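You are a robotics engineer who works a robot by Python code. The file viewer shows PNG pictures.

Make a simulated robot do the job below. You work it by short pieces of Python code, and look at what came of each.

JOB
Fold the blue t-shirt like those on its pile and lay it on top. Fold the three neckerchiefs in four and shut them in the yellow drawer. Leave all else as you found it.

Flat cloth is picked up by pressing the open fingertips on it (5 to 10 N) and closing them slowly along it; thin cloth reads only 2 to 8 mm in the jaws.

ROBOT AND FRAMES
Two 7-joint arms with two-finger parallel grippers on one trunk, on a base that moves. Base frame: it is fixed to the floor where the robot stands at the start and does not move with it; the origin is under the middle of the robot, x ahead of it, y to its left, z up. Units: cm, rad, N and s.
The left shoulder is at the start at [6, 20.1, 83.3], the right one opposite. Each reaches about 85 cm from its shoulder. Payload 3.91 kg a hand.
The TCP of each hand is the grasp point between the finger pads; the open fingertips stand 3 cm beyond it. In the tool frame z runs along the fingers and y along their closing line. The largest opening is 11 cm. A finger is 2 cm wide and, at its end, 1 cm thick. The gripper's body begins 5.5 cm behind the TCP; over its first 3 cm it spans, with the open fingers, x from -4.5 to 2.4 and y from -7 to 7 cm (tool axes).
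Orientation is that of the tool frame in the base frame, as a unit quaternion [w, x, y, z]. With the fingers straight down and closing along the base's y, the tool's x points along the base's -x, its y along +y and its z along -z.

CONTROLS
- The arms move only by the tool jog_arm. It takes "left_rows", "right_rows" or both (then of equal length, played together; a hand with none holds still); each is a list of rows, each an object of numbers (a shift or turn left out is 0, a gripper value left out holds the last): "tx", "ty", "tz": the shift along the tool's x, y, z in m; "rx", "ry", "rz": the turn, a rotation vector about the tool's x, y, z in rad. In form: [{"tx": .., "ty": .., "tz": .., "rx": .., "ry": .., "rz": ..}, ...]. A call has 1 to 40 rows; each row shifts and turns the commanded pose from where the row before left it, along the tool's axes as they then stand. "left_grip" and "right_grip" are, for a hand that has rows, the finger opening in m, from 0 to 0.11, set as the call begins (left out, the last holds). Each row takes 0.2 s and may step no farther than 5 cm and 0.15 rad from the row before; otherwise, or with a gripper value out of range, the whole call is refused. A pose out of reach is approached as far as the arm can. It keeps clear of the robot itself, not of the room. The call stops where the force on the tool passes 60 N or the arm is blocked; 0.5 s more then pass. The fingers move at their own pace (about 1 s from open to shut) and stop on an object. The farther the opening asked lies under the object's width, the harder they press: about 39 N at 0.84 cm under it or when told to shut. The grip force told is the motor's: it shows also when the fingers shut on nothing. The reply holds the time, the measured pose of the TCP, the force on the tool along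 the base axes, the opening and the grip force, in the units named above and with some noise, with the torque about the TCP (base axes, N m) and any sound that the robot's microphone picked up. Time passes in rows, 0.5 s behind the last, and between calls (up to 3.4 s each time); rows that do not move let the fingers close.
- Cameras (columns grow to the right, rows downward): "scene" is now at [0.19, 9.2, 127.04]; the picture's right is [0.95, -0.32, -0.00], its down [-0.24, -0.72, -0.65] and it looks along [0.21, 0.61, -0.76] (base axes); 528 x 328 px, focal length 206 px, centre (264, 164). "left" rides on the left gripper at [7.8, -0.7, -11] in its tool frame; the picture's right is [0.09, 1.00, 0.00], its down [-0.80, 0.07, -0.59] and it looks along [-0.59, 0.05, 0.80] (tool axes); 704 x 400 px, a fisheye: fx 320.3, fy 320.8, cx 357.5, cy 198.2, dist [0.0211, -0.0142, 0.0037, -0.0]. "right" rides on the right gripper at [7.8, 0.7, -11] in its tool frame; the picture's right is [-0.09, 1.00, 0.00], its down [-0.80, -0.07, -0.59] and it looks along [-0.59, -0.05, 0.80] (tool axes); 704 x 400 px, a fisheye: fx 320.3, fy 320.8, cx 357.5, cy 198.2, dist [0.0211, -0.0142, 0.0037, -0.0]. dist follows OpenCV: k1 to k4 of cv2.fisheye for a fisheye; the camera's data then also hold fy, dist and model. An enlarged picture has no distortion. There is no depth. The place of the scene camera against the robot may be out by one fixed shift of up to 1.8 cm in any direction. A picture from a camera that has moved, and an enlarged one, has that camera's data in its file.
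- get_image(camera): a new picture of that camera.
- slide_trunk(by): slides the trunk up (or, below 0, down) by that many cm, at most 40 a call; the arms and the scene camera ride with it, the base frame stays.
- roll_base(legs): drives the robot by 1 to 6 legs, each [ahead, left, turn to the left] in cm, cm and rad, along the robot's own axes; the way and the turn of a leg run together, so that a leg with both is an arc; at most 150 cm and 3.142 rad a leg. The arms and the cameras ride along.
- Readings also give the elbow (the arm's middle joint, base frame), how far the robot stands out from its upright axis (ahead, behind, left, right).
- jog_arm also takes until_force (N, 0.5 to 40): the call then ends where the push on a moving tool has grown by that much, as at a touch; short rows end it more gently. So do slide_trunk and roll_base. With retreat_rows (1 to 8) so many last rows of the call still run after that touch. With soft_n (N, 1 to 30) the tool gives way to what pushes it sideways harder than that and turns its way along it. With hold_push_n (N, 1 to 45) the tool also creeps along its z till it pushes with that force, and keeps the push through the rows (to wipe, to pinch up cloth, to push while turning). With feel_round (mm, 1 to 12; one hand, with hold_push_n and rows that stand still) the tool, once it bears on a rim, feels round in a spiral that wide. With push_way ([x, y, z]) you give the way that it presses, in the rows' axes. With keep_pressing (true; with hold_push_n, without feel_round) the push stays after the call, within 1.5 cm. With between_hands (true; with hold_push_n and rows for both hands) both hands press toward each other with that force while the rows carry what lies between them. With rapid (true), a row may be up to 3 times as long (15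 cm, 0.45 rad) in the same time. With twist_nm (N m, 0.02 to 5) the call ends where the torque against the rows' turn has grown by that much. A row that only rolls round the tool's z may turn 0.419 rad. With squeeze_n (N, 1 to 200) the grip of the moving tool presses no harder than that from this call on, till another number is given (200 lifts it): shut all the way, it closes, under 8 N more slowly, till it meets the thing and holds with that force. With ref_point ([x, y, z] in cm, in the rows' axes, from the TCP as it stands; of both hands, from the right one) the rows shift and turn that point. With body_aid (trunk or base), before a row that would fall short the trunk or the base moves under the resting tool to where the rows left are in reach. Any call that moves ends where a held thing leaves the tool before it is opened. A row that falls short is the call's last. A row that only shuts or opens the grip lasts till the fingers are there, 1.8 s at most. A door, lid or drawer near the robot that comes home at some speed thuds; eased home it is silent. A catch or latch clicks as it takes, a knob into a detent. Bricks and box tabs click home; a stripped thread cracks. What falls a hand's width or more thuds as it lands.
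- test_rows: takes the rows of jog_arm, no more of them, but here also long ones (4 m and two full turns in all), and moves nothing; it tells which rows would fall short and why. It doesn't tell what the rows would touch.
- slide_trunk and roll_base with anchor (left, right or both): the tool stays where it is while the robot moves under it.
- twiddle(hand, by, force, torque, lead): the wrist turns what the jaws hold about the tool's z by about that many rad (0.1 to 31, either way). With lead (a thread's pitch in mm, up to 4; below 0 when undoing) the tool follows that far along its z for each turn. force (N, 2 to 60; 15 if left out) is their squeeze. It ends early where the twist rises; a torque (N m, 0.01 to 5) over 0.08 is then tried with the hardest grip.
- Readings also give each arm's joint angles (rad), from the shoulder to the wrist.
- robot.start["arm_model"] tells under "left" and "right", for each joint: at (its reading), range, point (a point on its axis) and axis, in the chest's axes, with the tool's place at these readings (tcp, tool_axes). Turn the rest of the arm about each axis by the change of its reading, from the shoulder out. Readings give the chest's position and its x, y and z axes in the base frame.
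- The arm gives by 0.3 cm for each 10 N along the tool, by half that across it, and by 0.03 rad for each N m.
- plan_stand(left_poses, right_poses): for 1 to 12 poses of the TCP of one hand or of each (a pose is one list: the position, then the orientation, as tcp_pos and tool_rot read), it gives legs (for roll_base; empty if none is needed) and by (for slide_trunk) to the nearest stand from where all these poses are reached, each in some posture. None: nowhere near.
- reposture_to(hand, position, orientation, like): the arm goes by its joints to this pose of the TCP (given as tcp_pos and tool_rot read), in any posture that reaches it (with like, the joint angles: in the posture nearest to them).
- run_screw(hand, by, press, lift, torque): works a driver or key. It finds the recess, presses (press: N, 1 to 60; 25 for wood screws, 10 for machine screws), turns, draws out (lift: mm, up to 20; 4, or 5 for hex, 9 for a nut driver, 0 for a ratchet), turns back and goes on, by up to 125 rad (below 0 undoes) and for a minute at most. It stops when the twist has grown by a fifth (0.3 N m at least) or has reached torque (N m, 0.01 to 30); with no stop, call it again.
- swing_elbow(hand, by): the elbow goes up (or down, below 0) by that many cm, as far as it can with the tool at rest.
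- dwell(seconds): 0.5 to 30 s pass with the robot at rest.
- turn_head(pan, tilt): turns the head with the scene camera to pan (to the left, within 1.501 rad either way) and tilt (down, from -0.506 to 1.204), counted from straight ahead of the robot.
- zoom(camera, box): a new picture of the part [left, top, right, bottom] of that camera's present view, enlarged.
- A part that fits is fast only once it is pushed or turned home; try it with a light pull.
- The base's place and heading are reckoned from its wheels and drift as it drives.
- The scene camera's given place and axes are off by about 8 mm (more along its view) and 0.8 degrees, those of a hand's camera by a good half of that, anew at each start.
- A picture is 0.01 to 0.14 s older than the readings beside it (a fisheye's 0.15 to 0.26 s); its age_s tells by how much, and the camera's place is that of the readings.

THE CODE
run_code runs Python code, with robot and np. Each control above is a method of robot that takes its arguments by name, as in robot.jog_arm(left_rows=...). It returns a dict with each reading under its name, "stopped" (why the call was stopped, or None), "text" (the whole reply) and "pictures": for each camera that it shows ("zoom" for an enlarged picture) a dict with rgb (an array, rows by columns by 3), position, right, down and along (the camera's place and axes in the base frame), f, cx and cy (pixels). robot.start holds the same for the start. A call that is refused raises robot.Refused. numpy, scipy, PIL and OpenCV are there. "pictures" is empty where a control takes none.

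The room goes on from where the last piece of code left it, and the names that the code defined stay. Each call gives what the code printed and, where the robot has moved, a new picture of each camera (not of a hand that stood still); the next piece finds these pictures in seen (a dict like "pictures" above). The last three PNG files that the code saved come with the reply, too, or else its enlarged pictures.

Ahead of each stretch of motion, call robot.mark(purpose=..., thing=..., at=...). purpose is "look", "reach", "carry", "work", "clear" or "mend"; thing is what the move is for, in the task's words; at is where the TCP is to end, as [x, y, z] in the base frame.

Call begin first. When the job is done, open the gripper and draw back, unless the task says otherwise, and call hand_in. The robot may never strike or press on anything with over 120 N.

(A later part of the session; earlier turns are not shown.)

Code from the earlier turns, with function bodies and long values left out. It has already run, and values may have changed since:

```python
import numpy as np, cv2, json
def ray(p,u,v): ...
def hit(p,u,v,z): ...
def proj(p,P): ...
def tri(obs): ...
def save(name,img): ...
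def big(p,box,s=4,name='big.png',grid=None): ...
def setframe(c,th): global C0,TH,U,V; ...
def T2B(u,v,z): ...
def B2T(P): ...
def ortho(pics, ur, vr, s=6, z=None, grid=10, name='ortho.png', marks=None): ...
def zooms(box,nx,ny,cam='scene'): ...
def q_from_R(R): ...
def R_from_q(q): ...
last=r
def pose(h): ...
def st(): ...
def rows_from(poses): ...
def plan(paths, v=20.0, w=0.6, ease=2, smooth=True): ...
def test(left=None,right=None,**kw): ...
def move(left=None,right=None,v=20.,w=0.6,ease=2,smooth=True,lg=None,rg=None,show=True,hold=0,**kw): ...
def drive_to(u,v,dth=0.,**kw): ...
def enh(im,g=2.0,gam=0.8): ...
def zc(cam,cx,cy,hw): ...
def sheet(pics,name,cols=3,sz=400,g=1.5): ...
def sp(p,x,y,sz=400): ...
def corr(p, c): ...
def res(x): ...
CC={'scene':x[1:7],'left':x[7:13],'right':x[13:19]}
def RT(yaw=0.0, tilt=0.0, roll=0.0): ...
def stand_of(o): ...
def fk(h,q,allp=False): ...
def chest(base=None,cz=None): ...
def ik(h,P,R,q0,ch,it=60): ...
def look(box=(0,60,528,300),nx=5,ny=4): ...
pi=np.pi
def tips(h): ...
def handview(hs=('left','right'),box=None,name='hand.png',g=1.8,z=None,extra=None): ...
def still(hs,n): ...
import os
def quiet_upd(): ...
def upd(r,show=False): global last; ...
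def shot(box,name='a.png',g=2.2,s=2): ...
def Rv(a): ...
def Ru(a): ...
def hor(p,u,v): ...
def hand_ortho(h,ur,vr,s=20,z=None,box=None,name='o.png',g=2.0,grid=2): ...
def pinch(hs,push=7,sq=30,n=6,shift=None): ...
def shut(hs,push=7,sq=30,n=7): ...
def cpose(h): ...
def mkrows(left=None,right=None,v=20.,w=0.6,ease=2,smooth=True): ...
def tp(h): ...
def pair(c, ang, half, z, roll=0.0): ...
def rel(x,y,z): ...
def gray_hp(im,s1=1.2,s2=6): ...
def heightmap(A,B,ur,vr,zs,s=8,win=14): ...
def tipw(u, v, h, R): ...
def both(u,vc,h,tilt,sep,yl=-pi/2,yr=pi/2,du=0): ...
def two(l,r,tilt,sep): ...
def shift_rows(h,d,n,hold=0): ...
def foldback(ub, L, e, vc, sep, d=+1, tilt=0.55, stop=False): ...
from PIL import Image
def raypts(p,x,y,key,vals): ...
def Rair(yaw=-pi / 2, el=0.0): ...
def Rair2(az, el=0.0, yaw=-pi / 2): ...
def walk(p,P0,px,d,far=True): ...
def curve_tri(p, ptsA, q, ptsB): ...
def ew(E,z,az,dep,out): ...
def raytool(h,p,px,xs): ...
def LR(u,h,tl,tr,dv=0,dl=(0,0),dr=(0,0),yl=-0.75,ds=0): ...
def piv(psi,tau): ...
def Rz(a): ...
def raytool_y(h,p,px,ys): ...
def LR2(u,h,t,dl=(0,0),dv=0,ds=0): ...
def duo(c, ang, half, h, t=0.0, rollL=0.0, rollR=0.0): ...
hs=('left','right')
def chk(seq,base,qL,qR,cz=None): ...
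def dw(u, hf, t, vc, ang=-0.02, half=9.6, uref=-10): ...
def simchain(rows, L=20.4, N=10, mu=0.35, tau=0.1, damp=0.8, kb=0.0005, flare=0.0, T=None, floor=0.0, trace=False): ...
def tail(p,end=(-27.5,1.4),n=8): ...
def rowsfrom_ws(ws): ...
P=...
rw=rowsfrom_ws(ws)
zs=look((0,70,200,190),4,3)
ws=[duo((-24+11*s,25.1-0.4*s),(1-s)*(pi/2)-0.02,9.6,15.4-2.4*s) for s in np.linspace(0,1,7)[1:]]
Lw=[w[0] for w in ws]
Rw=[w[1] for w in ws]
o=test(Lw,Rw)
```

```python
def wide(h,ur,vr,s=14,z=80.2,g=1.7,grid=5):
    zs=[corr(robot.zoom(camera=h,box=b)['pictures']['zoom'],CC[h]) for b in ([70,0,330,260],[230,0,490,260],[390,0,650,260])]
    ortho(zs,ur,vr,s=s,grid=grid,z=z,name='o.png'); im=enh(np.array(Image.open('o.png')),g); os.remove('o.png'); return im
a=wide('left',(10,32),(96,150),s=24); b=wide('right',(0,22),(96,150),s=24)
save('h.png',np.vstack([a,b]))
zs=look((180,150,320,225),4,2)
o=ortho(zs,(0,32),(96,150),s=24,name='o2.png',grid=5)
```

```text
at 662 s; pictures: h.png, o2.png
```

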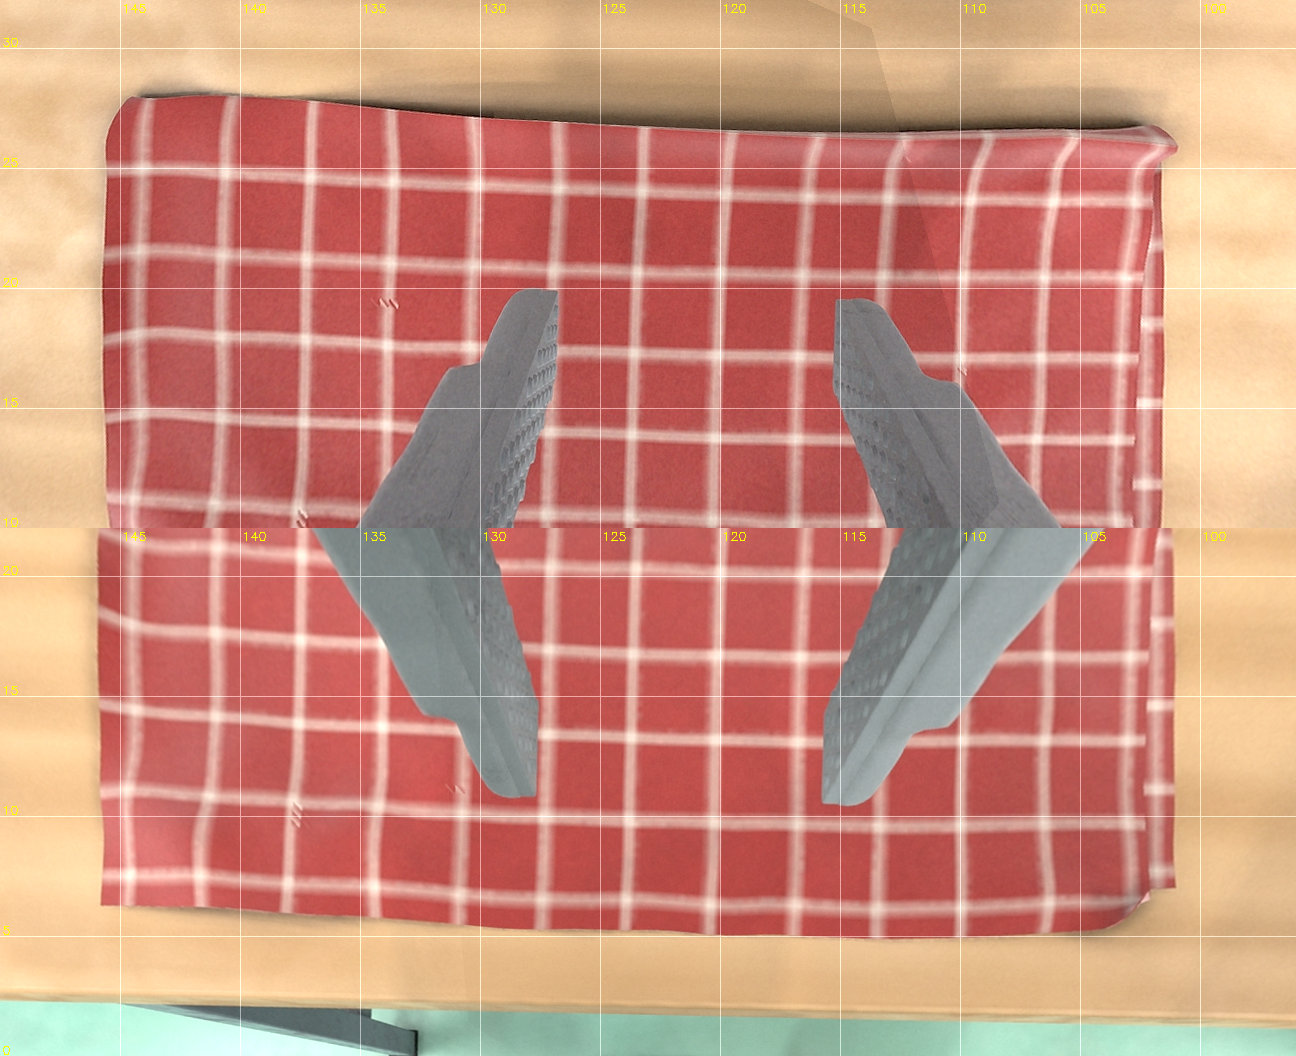

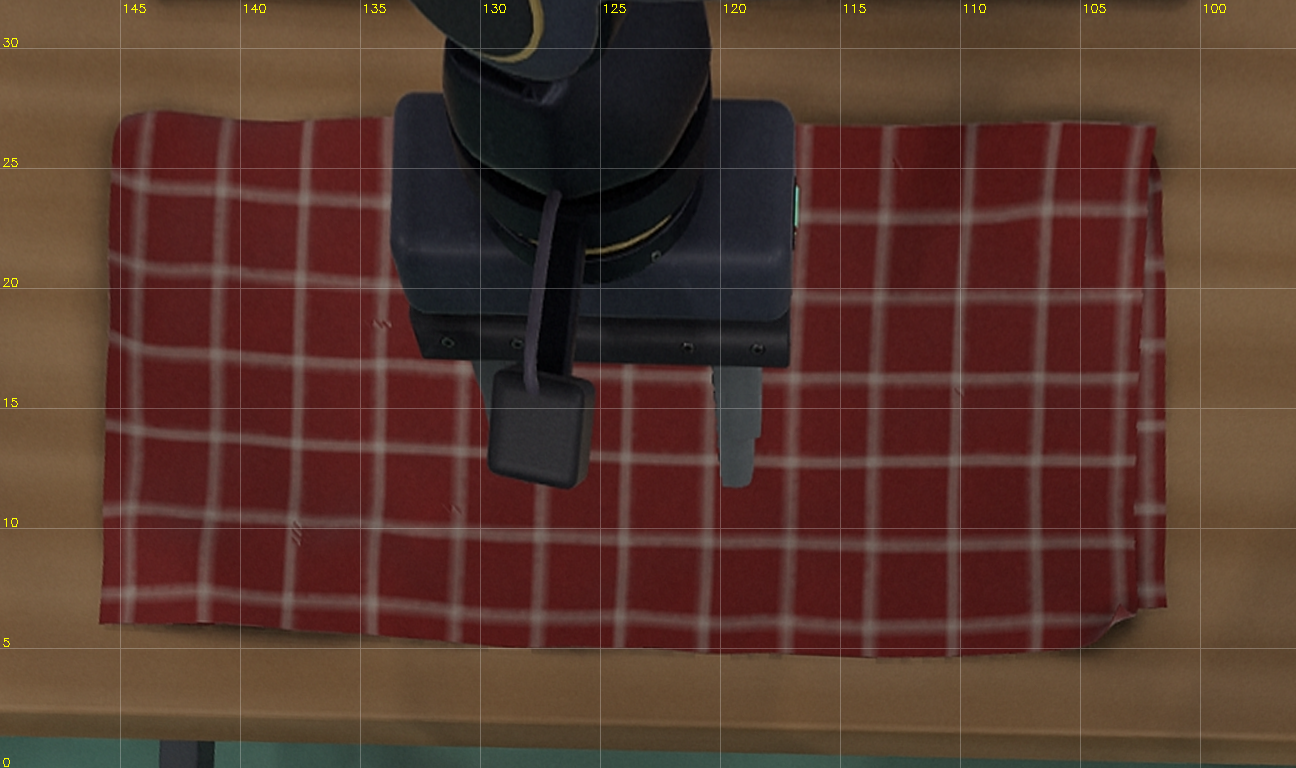

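```python
RLg=RT(-pi-0.027,0.0); RRg=RT(-0.027,0.0)
Lw=[tipw(25.3,122.9,6,RLg),tipw(25.4,123.25,0.7,RLg)]
Rw=[tipw(7.8,123.4,6,RRg),tipw(8.3,123.7,0.7,RRg)]
o=test(Lw,Rw)
if 'every row is in reach' in o['text']:
    r=move(Lw,Rw,v=14)
    robot.mark(purpose='work',thing='red neckerchief',at=[float(x) for x in T2B(25.4,123.25,83.2)])
    pinch(hs,push=8,n=4)
    handview(hs,box=[220,40,500,260],z=80.2,name='hand0.png')
```

```text
TEST(4 rows): every row is in reach
  > stops so far: 1
t=664.0 base(u,v)=[-38.7 118.7] head=-0.033 chest z=113.2
  left uvz [ 25.4 123.3  83.8] z-ax [-0. -0. -1.] y-ax [-0.03 -1.    0.  ] w 5.95 gf 0.0 F [0.1, -0.1, 0.1] q [-0.042, 1.429, 0.33, 0.785, -0.766, 1.115, -2.63]
  right uvz [  8.3 123.7  83.8] z-ax [-0.   -0.01 -1.  ] y-ax [ 0.03  1.   -0.01] w 6.0 gf 0.1 F [0.1, 0.0, 0.2] q [-0.311, 1.286, 0.284, 1.408, -0.864, 0.831, 1.126]
  > stops so far: 1
t=665.1 base(u,v)=[-38.7 118.7] head=-0.033 chest z=113.2
  left uvz [ 25.4 123.3  83.2] z-ax [ 0. -0. -1.] y-ax [-0.03 -1.    0.  ] w 5.95 gf 0.3 F [0.0, -0.2, 8.6] q [-0.04, 1.443, 0.326, 0.775, -0.77, 1.107, -2.632]
  right uvz [  8.4 123.7  83.2] z-ax [ 0.  0. -1.] y-ax [0.03 1.   0.  ] w 6.0 gf 0.1 F [-1.1, -0.4, 9.2] q [-0.309, 1.302, 0.279, 1.398, -0.866, 0.819, 1.121]
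at 665 s; pictures: scene, right, left, hand0.png
```

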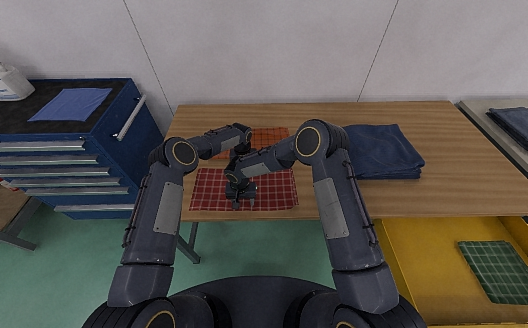

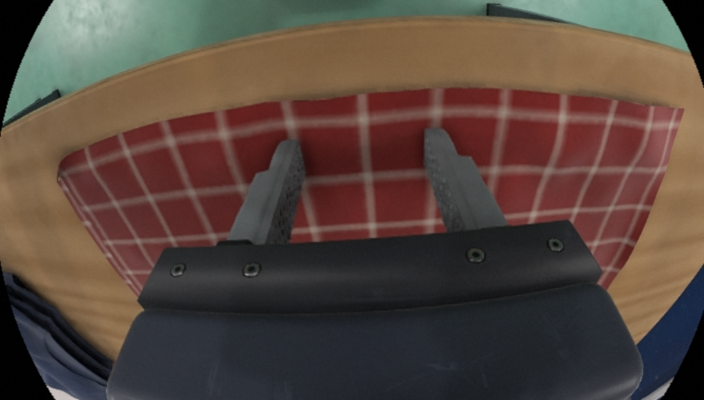

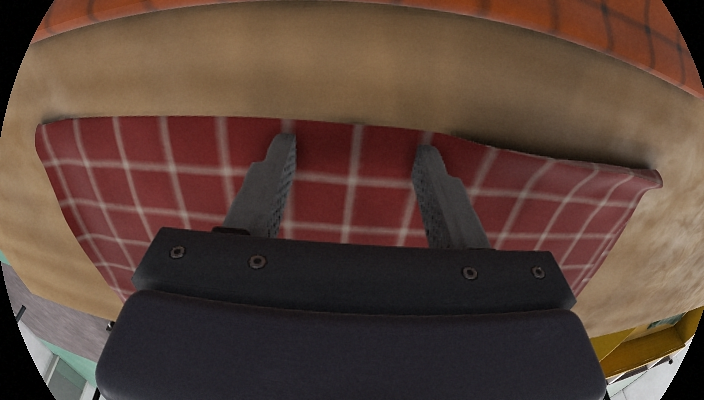

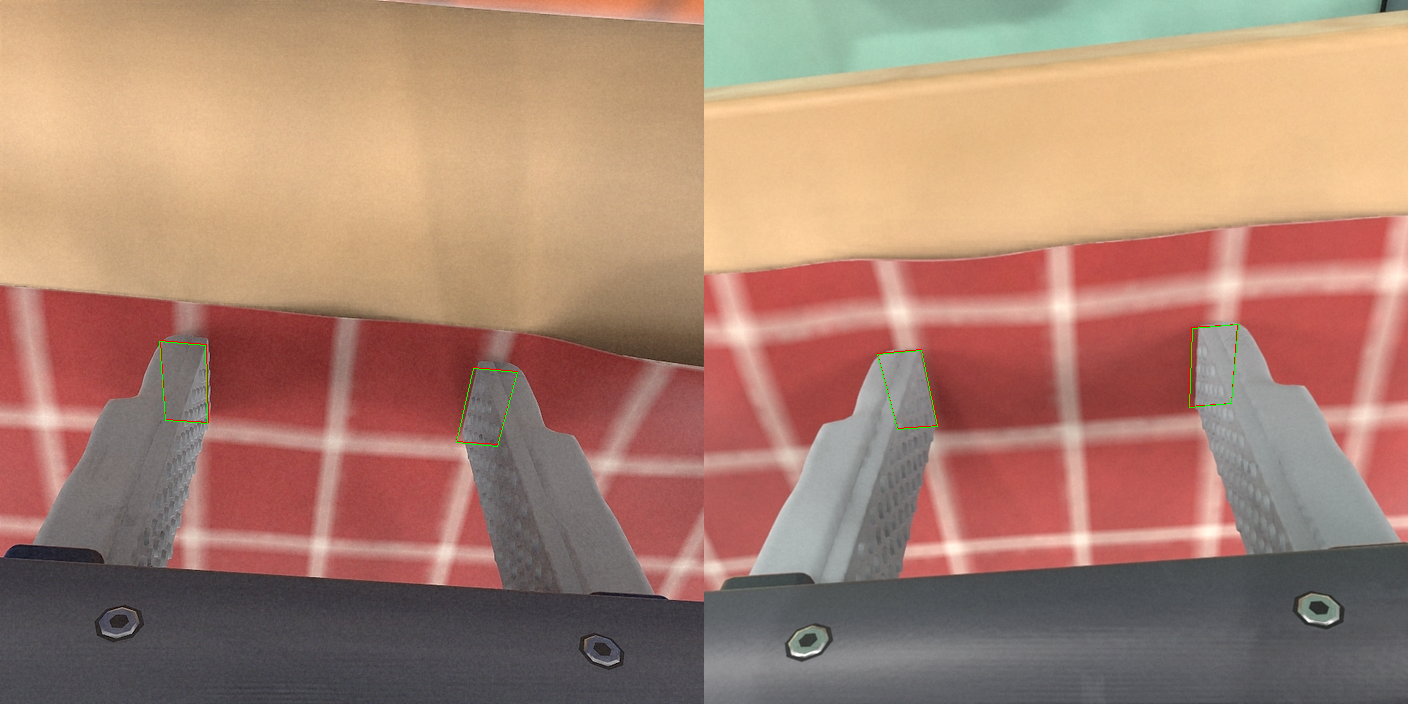

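```python
shut(hs,push=8,sq=7.5,n=9)
shut(hs,push=5,sq=30,n=3)
handview(hs,box=[220,40,500,260],name='hand0.png')
zs=look((180,150,320,225),4,2)
o=ortho(zs,(0,32),(96,150),s=24,name='o2.png',grid=5)
```

```text
> stops so far: 1
t=671.5 base(u,v)=[-38.7 118.7] head=-0.033 chest z=113.2
  left uvz [ 25.4 123.3  83.2] z-ax [ 0. -0. -1.] y-ax [-0.03 -1.    0.  ] w 1.27 gf 5.7 F [-1.8, 0.0, 8.3] q [-0.042, 1.442, 0.323, 0.777, -0.768, 1.105, -2.627]
  right uvz [  8.4 123.7  83.2] z-ax [ 0.  0. -1.] y-ax [0.03 1.   0.  ] w 1.35 gf 7.6 F [1.5, -1.0, 6.5] q [-0.312, 1.297, 0.274, 1.403, -0.864, 0.81, 1.124]
  > stops so far: 1
t=672.8 base(u,v)=[-38.7 118.7] head=-0.033 chest z=113.2
  left uvz [ 25.4 123.2  83.2] z-ax [-0. -0. -1.] y-ax [-0.03 -1.    0.  ] w 0.28 gf 39.5 F [-1.3, -0.6, 4.6] q [-0.042, 1.44, 0.325, 0.778, -0.766, 1.108, -2.627]
  right uvz [  8.4 123.7  83.2] z-ax [ 0.01  0.   -1.  ] y-ax [0.03 1.   0.  ] w 1.1 gf 28.2 F [1.7, -0.2, 4.3] q [-0.316, 1.295, 0.271, 1.407, -0.867, 0.806, 1.131]
at 673 s; pictures: scene, right, left, hand0.png, o2.png
```

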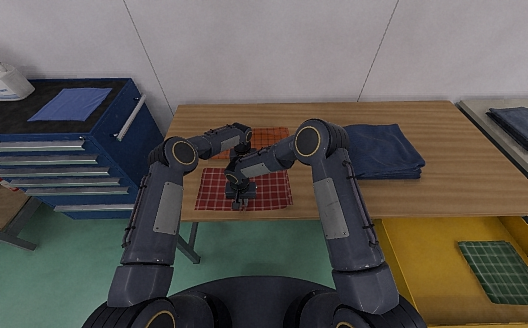

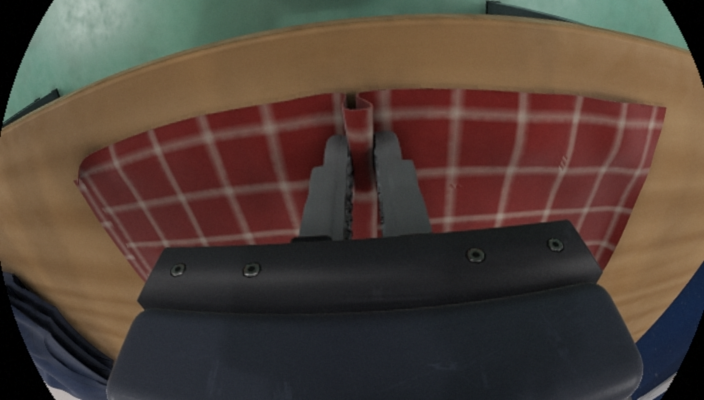

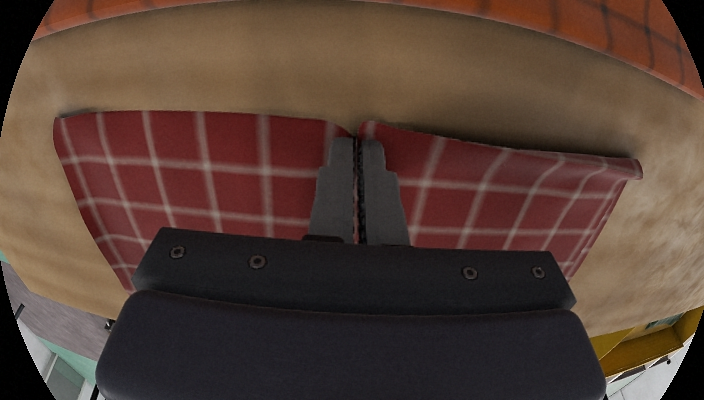

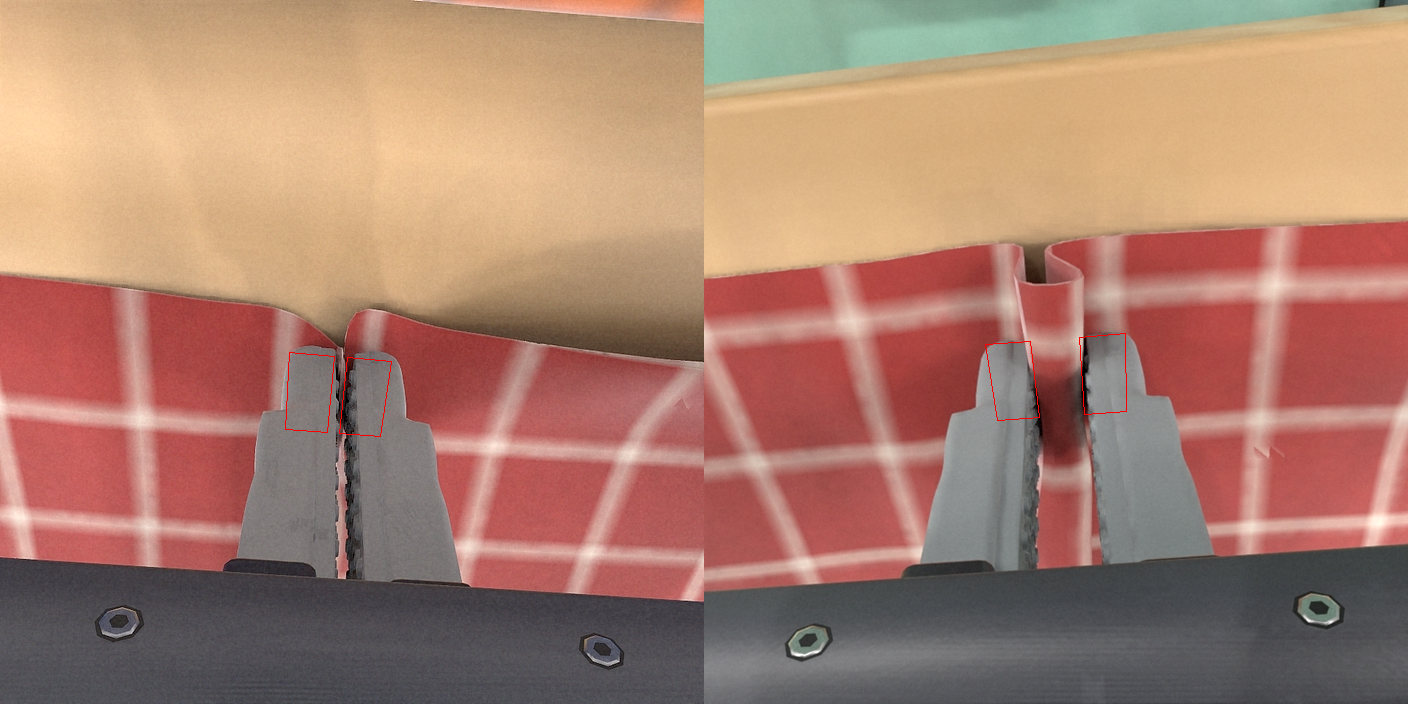

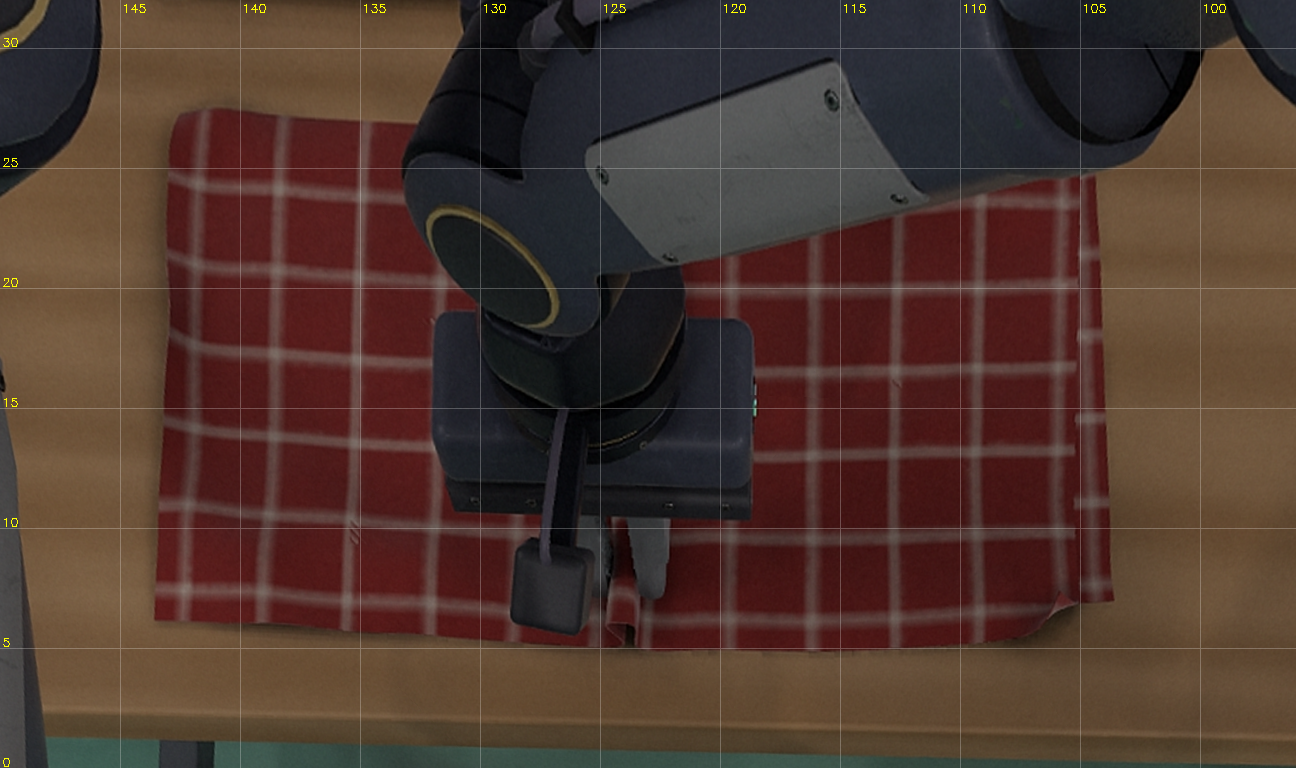

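```python
robot.mark(purpose='work',thing='red neckerchief',at=[float(x) for x in T2B(25.4,123.25,105.5)])
L1,R1=duo((16.9,123.5),-0.027,8.5,8); L2,R2=duo((16.9,123.5),-0.027,8.5,22.5)
o=test([L1,L2],[R1,R2])
if 'every row is in reach' in o['text']:
    move([L1,L2],[R1,R2],v=10,lg=0,rg=0,squeeze_n=200)
    pS=shot((170,110,330,230),'a.png',g=2.2,s=1.5)
    hv=handview(hs,box=[230,0,490,220],name='hand0.png')
```

```text
TEST(6 rows): every row is in reach
  > stops so far: 1
t=676.1 base(u,v)=[-38.7 118.7] head=-0.033 chest z=113.2
  left uvz [ 25.3 123.3 105.7] z-ax [-0. -0. -1.] y-ax [-0.03 -1.    0.  ] w 0.28 gf 39.2 F [-2.3, -0.9, 0.2] q [-0.131, 1.126, 0.468, 0.73, -0.745, 1.51, -2.646]
  right uvz [  8.5 123.8 105.6] z-ax [-0.   -0.01 -1.  ] y-ax [ 0.02  1.   -0.01] w 0.88 gf 37.1 F [2.5, 0.9, -0.1] q [-0.372, 0.911, 0.436, 1.353, -0.646, 1.258, 0.99]
at 678 s; pictures: scene, right, left, a.png, hand0.png
```

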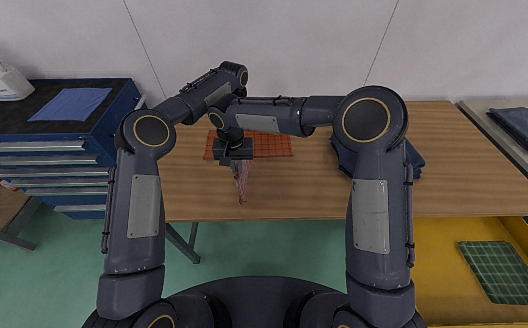

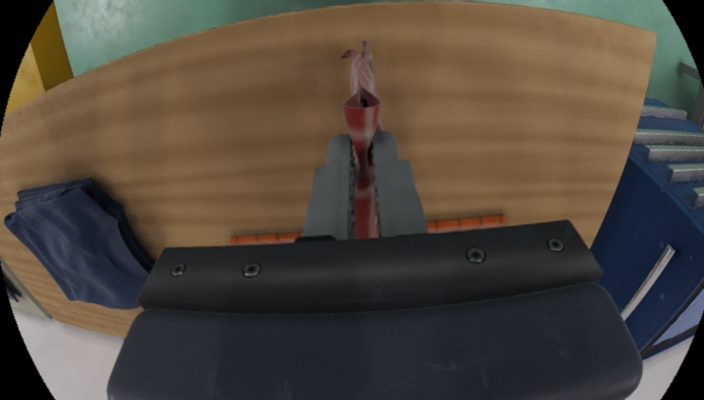

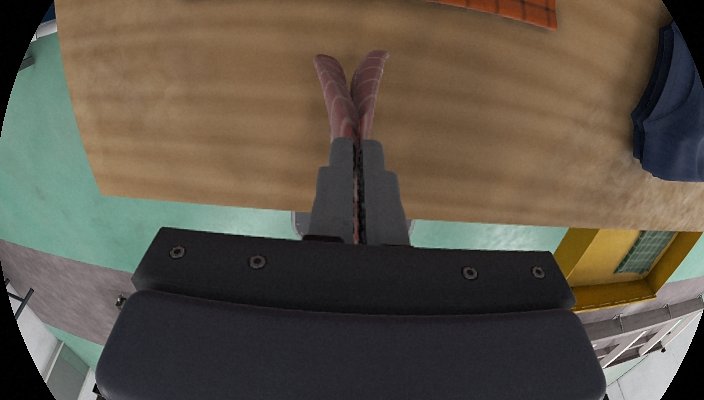

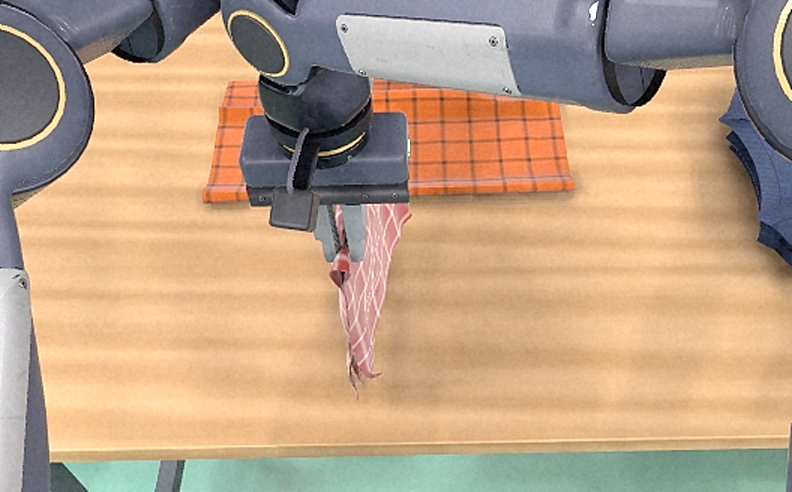

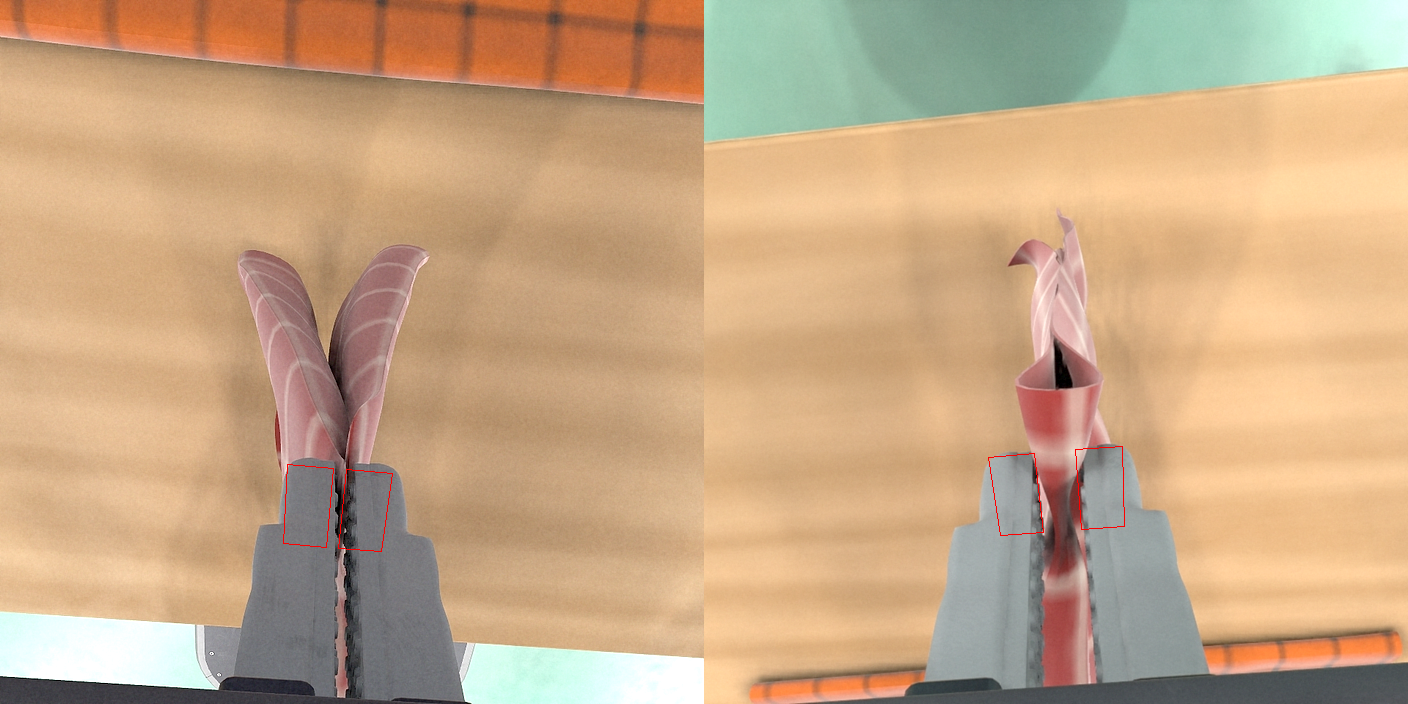

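```python
robot.mark(purpose='carry',thing='red neckerchief',at=[float(x) for x in T2B(-26,62,71.5)])
ws=[duo((16.9-3.9*s,123.5-1.5*s),-0.027+s*(pi/2-0.006),8.33,22.8) for s in np.linspace(0,1,7)[1:]]
Lw=[w[0] for w in ws]; Rw=[w[1] for w in ws]
o=test(Lw,Rw)
if 'every row is in reach' in o['text']:
    r=move(Lw,Rw,v=15,w=0.6)
    if not r['stopped'] and last['right_width']>0.15:
        drive_to(-66.5,50,-0.026)
        pS=shot((150,100,370,300),'a.png',g=2.0,s=1.6)
```

```text
TEST(14 rows): every row is in reach
  > stops so far: 1
t=681.2 base(u,v)=[-38.7 118.7] head=-0.033 chest z=113.1
  left uvz [ 13.2 130.3 105.8] z-ax [ 0.01 -0.   -1.  ] y-ax [ 1.   -0.03  0.01] w 0.28 gf 38.8 F [-0.2, -0.7, 0.2] q [-0.098, 0.654, 0.208, 1.494, -0.513, 1.15, -1.058]
  right uvz [ 12.8 113.6 105.8] z-ax [-0.  0. -1.] y-ax [-1.    0.03  0.  ] w 0.82 gf 35.0 F [0.4, 0.6, -0.2] q [-0.002, 0.904, 0.724, 1.372, -0.864, 1.363, -0.67]
leg [-2.5759e+01 -6.9506e+01  7.0000e-03]
  > stops so far: 1
t=685.8 base(u,v)=[-65.9  49.5] head=-0.005 chest z=113.1
  left uvz [-14.2  62.8 105.8] z-ax [ 0. -0. -1.] y-ax [ 1.   -0.01  0.  ] w 0.28 gf 39.2 F [0.0, -0.5, 0.2] q [-0.098, 0.654, 0.208, 1.494, -0.515, 1.152, -1.059]
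  right uvz [-14.3  46.1 105.9] z-ax [-0.  0. -1.] y-ax [-1.    0.01  0.  ] w 0.82 gf 35.6 F [0.1, 0.7, -0.1] q [-0.002, 0.902, 0.724, 1.372, -0.864, 1.363, -0.668]
at 686 s; pictures: scene, right, left, a.png
```

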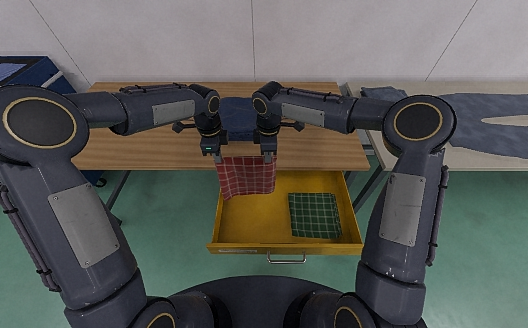

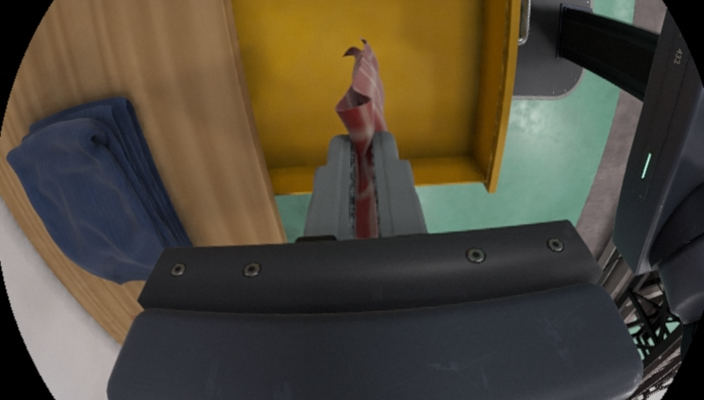

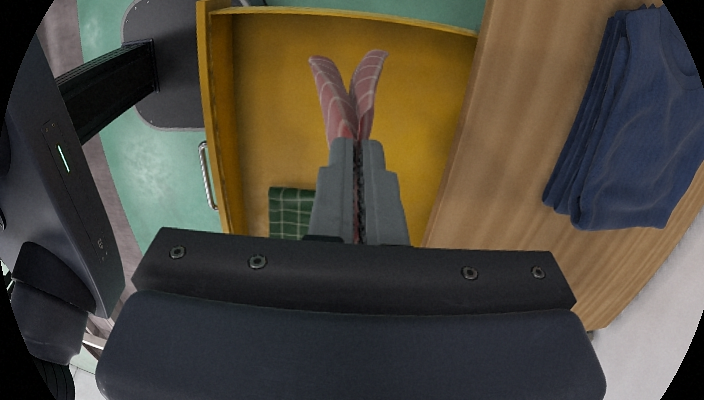

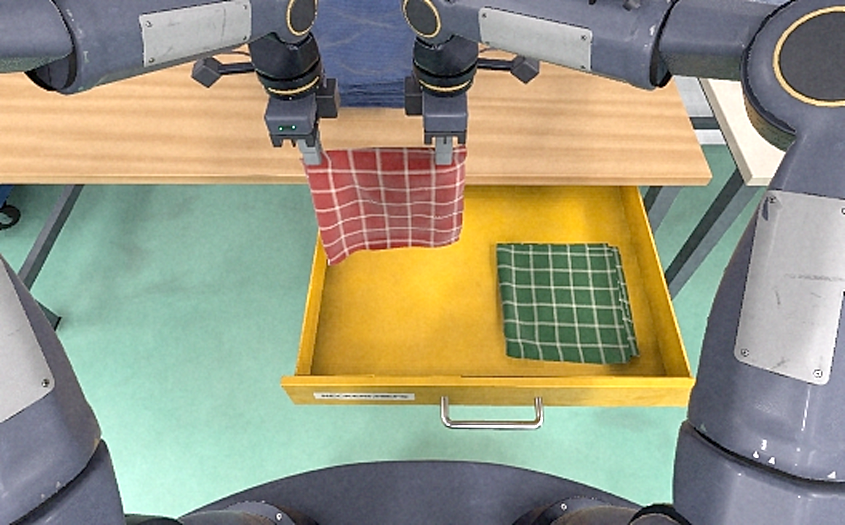

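```python
pR=corr(robot.zoom(camera='right',box=[260,10,560,230])['pictures']['zoom'],CC['right'])
pL=corr(robot.zoom(camera='left',box=[170,0,500,240])['pictures']['zoom'],CC['left'])
save('b.png',np.hstack([enh(pL['rgb'],2.0),enh(pR['rgb'],2.0)]))
zs=look((190,140,380,275),4,3)
o=ortho(zs,(-45,5),(0,80),s=14,z=75.3,name='o2.png',grid=5)
```

```text
at 686 s; pictures: b.png, o2.png
```

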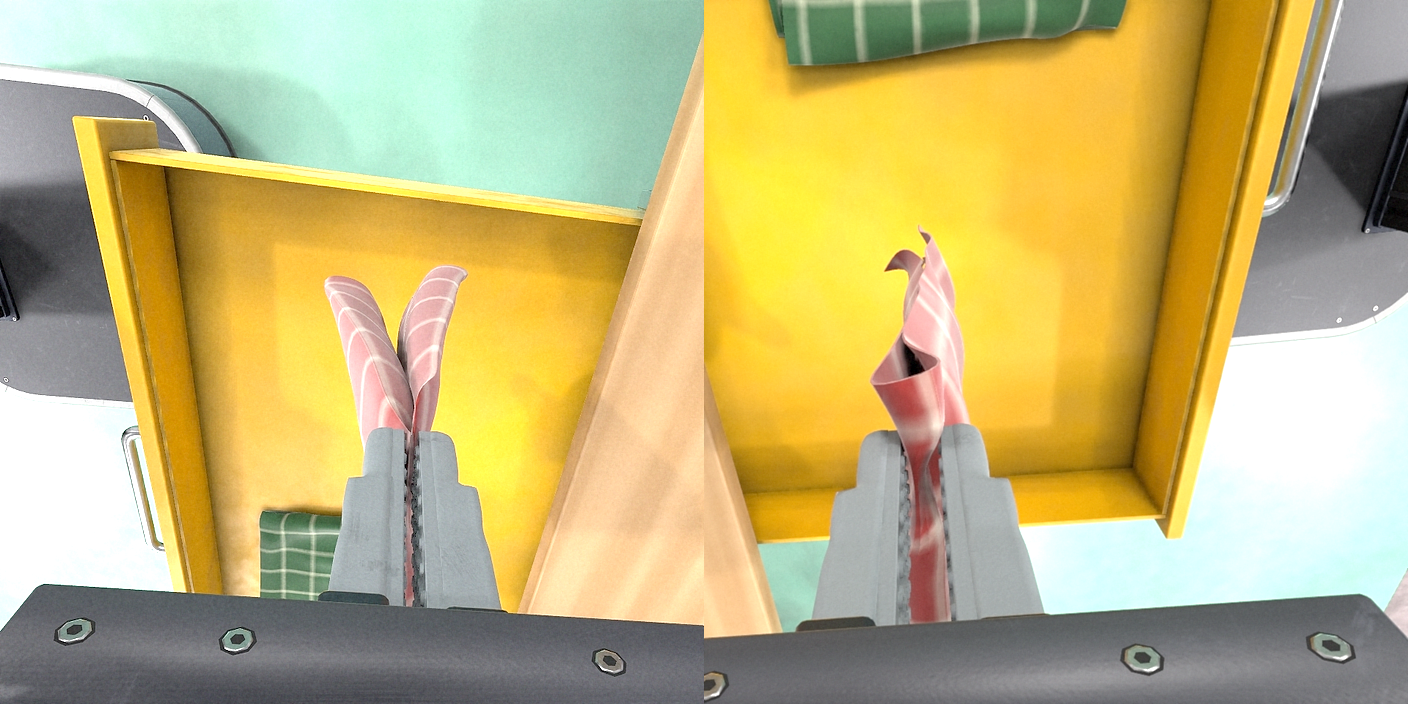

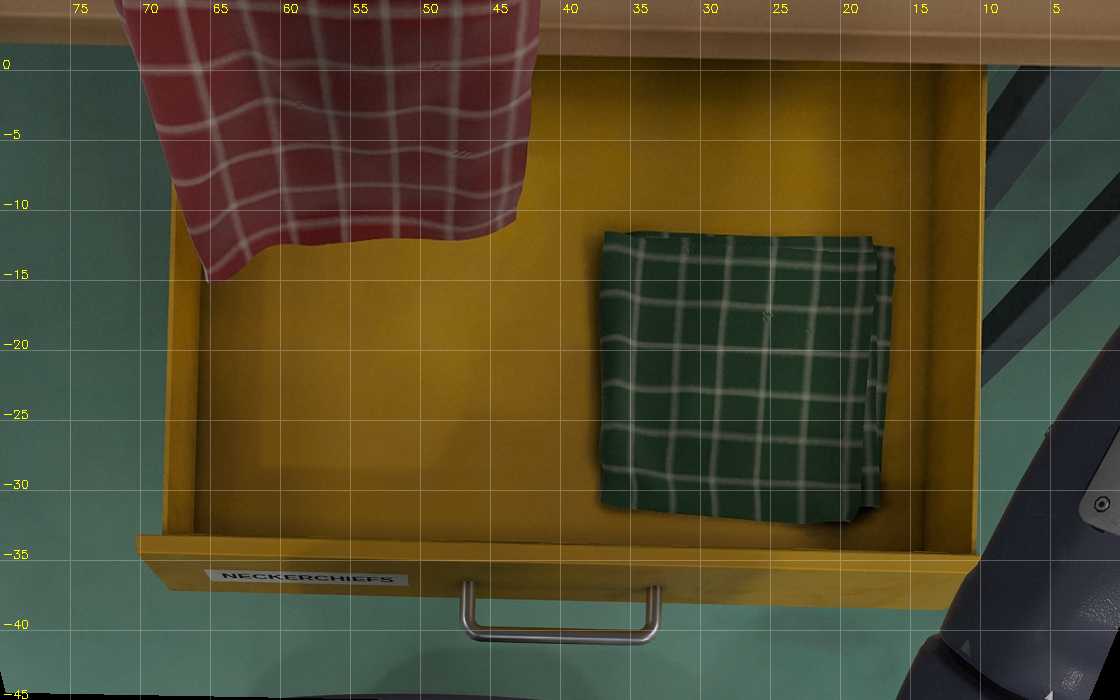

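```python
X,e=tri([(pL,114,159),(pR,1162-704,516)]); print('inner top corner',B2T(X).round(2),np.round(e,2))
X2,e=tri([(pL,73,117),(pR,1183-704,538)]); print('front outer top corner',B2T(X2).round(2),np.round(e,2))
print('side top far',raypts(pL,640,221,'z',[B2T(X)[2]]),'floor corner',raypts(pR,1132-704,468,'z',[68.05,67]))
print('table edge',raypts(pL,700,40,'z',[80]),raypts(pL,520,610,'z',[80,78]))
print('green left edge',raypts(pR,790-704,64,'z',[69]),raypts(pR,1116-704,28,'z',[69]),raypts(pL,260,513,'z',[69]))
for nm,obs in dict(tube=[(pL,325,280),(pS,331/1.6,264/1.6)],Rc=[(pR,919-704,227),(pS,459/1.6,241/1.6)]).items():
    X,e=tri(obs); print(nm,B2T(X).round(2),np.round(e,2))
```

```text
inner top corner [-33.24  68.06  75.37] [0.02 0.02]
front outer top corner [-34.98  70.03  76.05] [0.11 0.11]
side top far [array([ 1.4, 67.4, 75.4])] floor corner [array([-32.9,  67.5,  68.1]), array([-33.2,  68.1,  67. ])]
table edge [array([-0. , 75.9, 80. ])] [array([-1. , 34.8, 80. ]), array([-0.3, 32.8, 78. ])]
green left edge [array([-7.4, 35.4, 69. ])] [array([-27.7,  35.7,  69. ])] [array([-28.2,  36.6,  69. ])]
tube [-18.99  63.48  82.71] [0.03 0.03]
Rc [-14.67  43.62  81.55] [0.13 0.13]
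at 686 s; pictures: none, as the robot has not moved
```

```python
ZF=67.0
r=upd(robot.slide_trunk(by=-13.2),show=True)
C0_=[(-15.6,21.3),(-13.2,22.2),(-9.4,22.3),(-5.4,22.3),(-8.6,19.6),(-11.6,16.4),(-14.2,13.7),(-16.5,11.4),(-18.2,9.7),(-19.2,8.7)]
C1=[(-14.25,22.65),(-12.9,22.7),(-8.8,22.7),(-4.4,22.6),(-8.2,19.8),(-11.2,16.6),(-13.7,13.9),(-15.9,11.6),(-17.6,9.9),(-18.6,8.9)]
C2=[(-14.25,22.65),(-13.6,22.7),(-9.2,22.7),(-4.6,22.3),(-8.5,19.6),(-11.3,16.2),(-13.7,13.6),(-15.9,11.4),(-17.6,9.7),(-18.6,8.7)]
for nm,rows in (('green',C0_),('C1',C1),('C2',C2)):
    for tau,kb in ((0.06,0.003),(0.12,0.01)):
        for L in (20.4,21.2):
            f,X=simchain(rows,L=L,tau=tau,kb=kb); print(nm,tau,kb,L,f[:3],'tip',X[-1,0].round(1),'min u',X[:,0].min().round(1))
pS=shot((190,140,310,250),'a.png',g=2.0,s=1.5)
hv=handview(hs,box=[230,0,490,220],name='hand0.png',g=2.4)
```

```text
> stops so far: 1
t=688.3 base(u,v)=[-65.9  49.5] head=-0.005 chest z=99.9
  left uvz [-14.2  62.8  92.8] z-ax [ 0.01 -0.   -1.  ] y-ax [ 1.   -0.01  0.01] w 0.28 gf 39.1 F [0.2, -0.4, 0.3] q [-0.099, 0.654, 0.208, 1.489, -0.513, 1.155, -1.063]
  right uvz [-14.3  46.2  92.7] z-ax [-0.  0. -1.] y-ax [-1.    0.01  0.  ] w 0.82 gf 35.3 F [0.4, 0.4, 0.2] q [-0.003, 0.901, 0.724, 1.37, -0.862, 1.363, -0.668]
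green 0.06 0.003 20.4 (0.91, 0.47, np.float64(-2.5)) tip -5.1 min u -19.2
green 0.06 0.003 21.2 (0.86, 0.47, np.float64(-1.2)) tip -3.8 min u -19.2
green 0.12 0.01 20.4 (0.95, 0.28, np.float64(-3.7)) tip -4.0 min u -19.2
green 0.12 0.01 21.2 (0.89, 0.3, np.float64(-2.8)) tip -3.4 min u -19.2
C1 0.06 0.003 20.4 (0.95, 0.54, np.float64(-1.9)) tip -5.6 min u -19.0
C1 0.06 0.003 21.2 (0.92, 0.59, np.float64(-0.4)) tip -4.2 min u -18.7
C1 0.12 0.01 20.4 (0.98, 0.29, np.float64(-2.9)) tip -3.7 min u -18.6
C1 0.12 0.01 21.2 (0.94, 0.36, np.float64(-1.6)) tip -1.9 min u -18.6
C2 0.06 0.003 20.4 (0.95, 0.61, np.float64(-1.5)) tip -5.6 min u -19.0
C2 0.06 0.003 21.2 (0.93, 0.65, np.float64(-0.1)) tip -4.2 min u -18.8
C2 0.12 0.01 20.4 (0.98, 0.33, np.float64(-2.5)) tip -3.3 min u -18.6
C2 0.12 0.01 21.2 (0.93, 0.39, np.float64(-1.4)) tip -1.6 min u -18.6
at 689 s; pictures: scene, right, left, a.png, hand0.png
```

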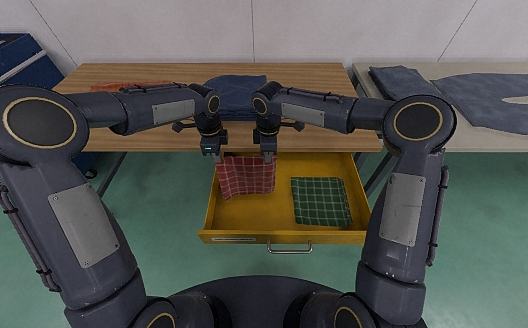

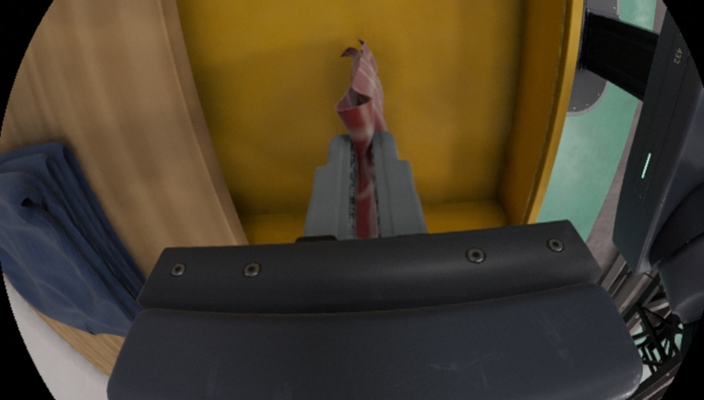

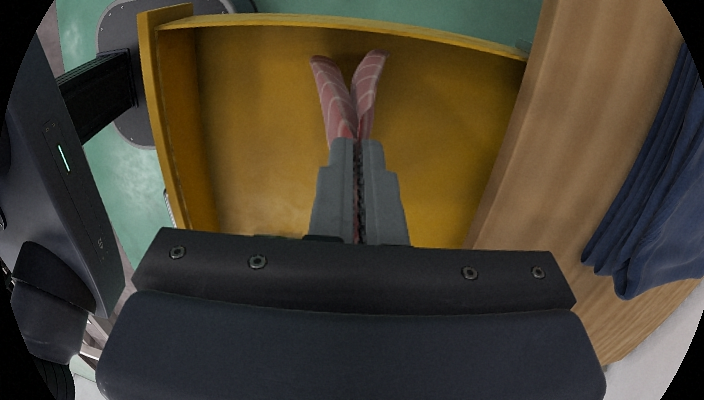

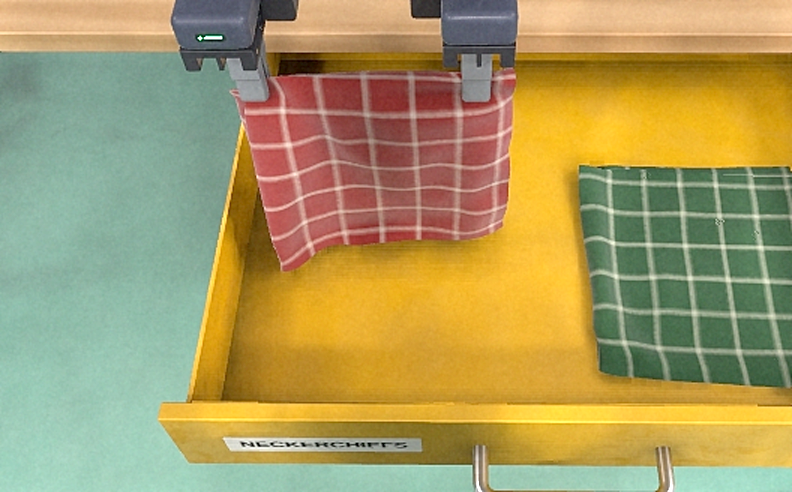

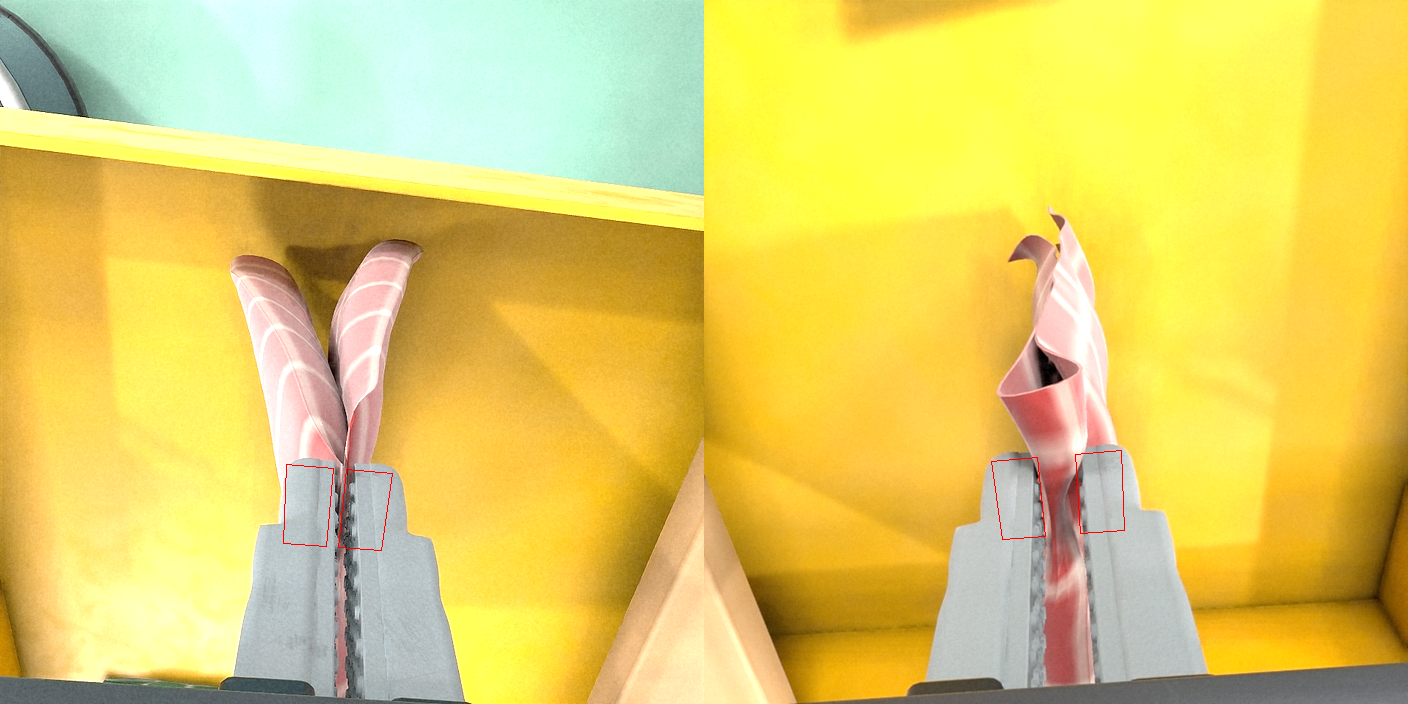

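```python
P=[(-12.9,22.7,0.12,54.1),(-8.8,22.7,0.24,53.6),(-4.5,22.6,0.35,53.2),(-8.2,19.8,0.34,53.1),(-11.2,16.6,0.30,53.1),(-13.7,13.9,0.25,53.1),(-15.9,11.6,0.2,53.1),(-17.6,9.9,0.17,53.1),(-18.6,8.9,0.15,53.1)]
ws=[dw(*s,ang=-0.019,half=8.33) for s in P]
rw=rowsfrom_ws(ws)
o=robot.test_rows(**rw); print(o['text'])
if 'every row is in reach' in o['text']:
    upd(robot.jog_arm(**rw),show=True)
    shot((190,120,310,230),'a.png',g=2.0,s=1.5)
    hv=handview(hs,box=[160,20,560,240],name='hand0.png',g=2.4)
```

```text
every row is in reach
  > stops so far: 1
t=690.9 base(u,v)=[-65.9  49.5] head=-0.005 chest z=100.0
  left uvz [-19.   61.6  78.8] z-ax [ 0.15 -0.01 -0.99] y-ax [ 0.99 -0.02  0.15] w 0.28 gf 38.6 F [0.0, -1.9, 0.1] q [-0.173, 0.778, 0.019, 1.876, -0.805, 0.538, -0.717]
  right uvz [-19.2  44.9  78.8] z-ax [ 0.15 -0.   -0.99] y-ax [-0.99  0.02 -0.15] w 0.3 gf 14.1 F [-0.2, 1.7, 0.1] q [0.026, 0.963, 0.529, 1.789, -1.216, 0.874, -0.278]
at 691 s; pictures: scene, right, left, a.png, hand0.png
```

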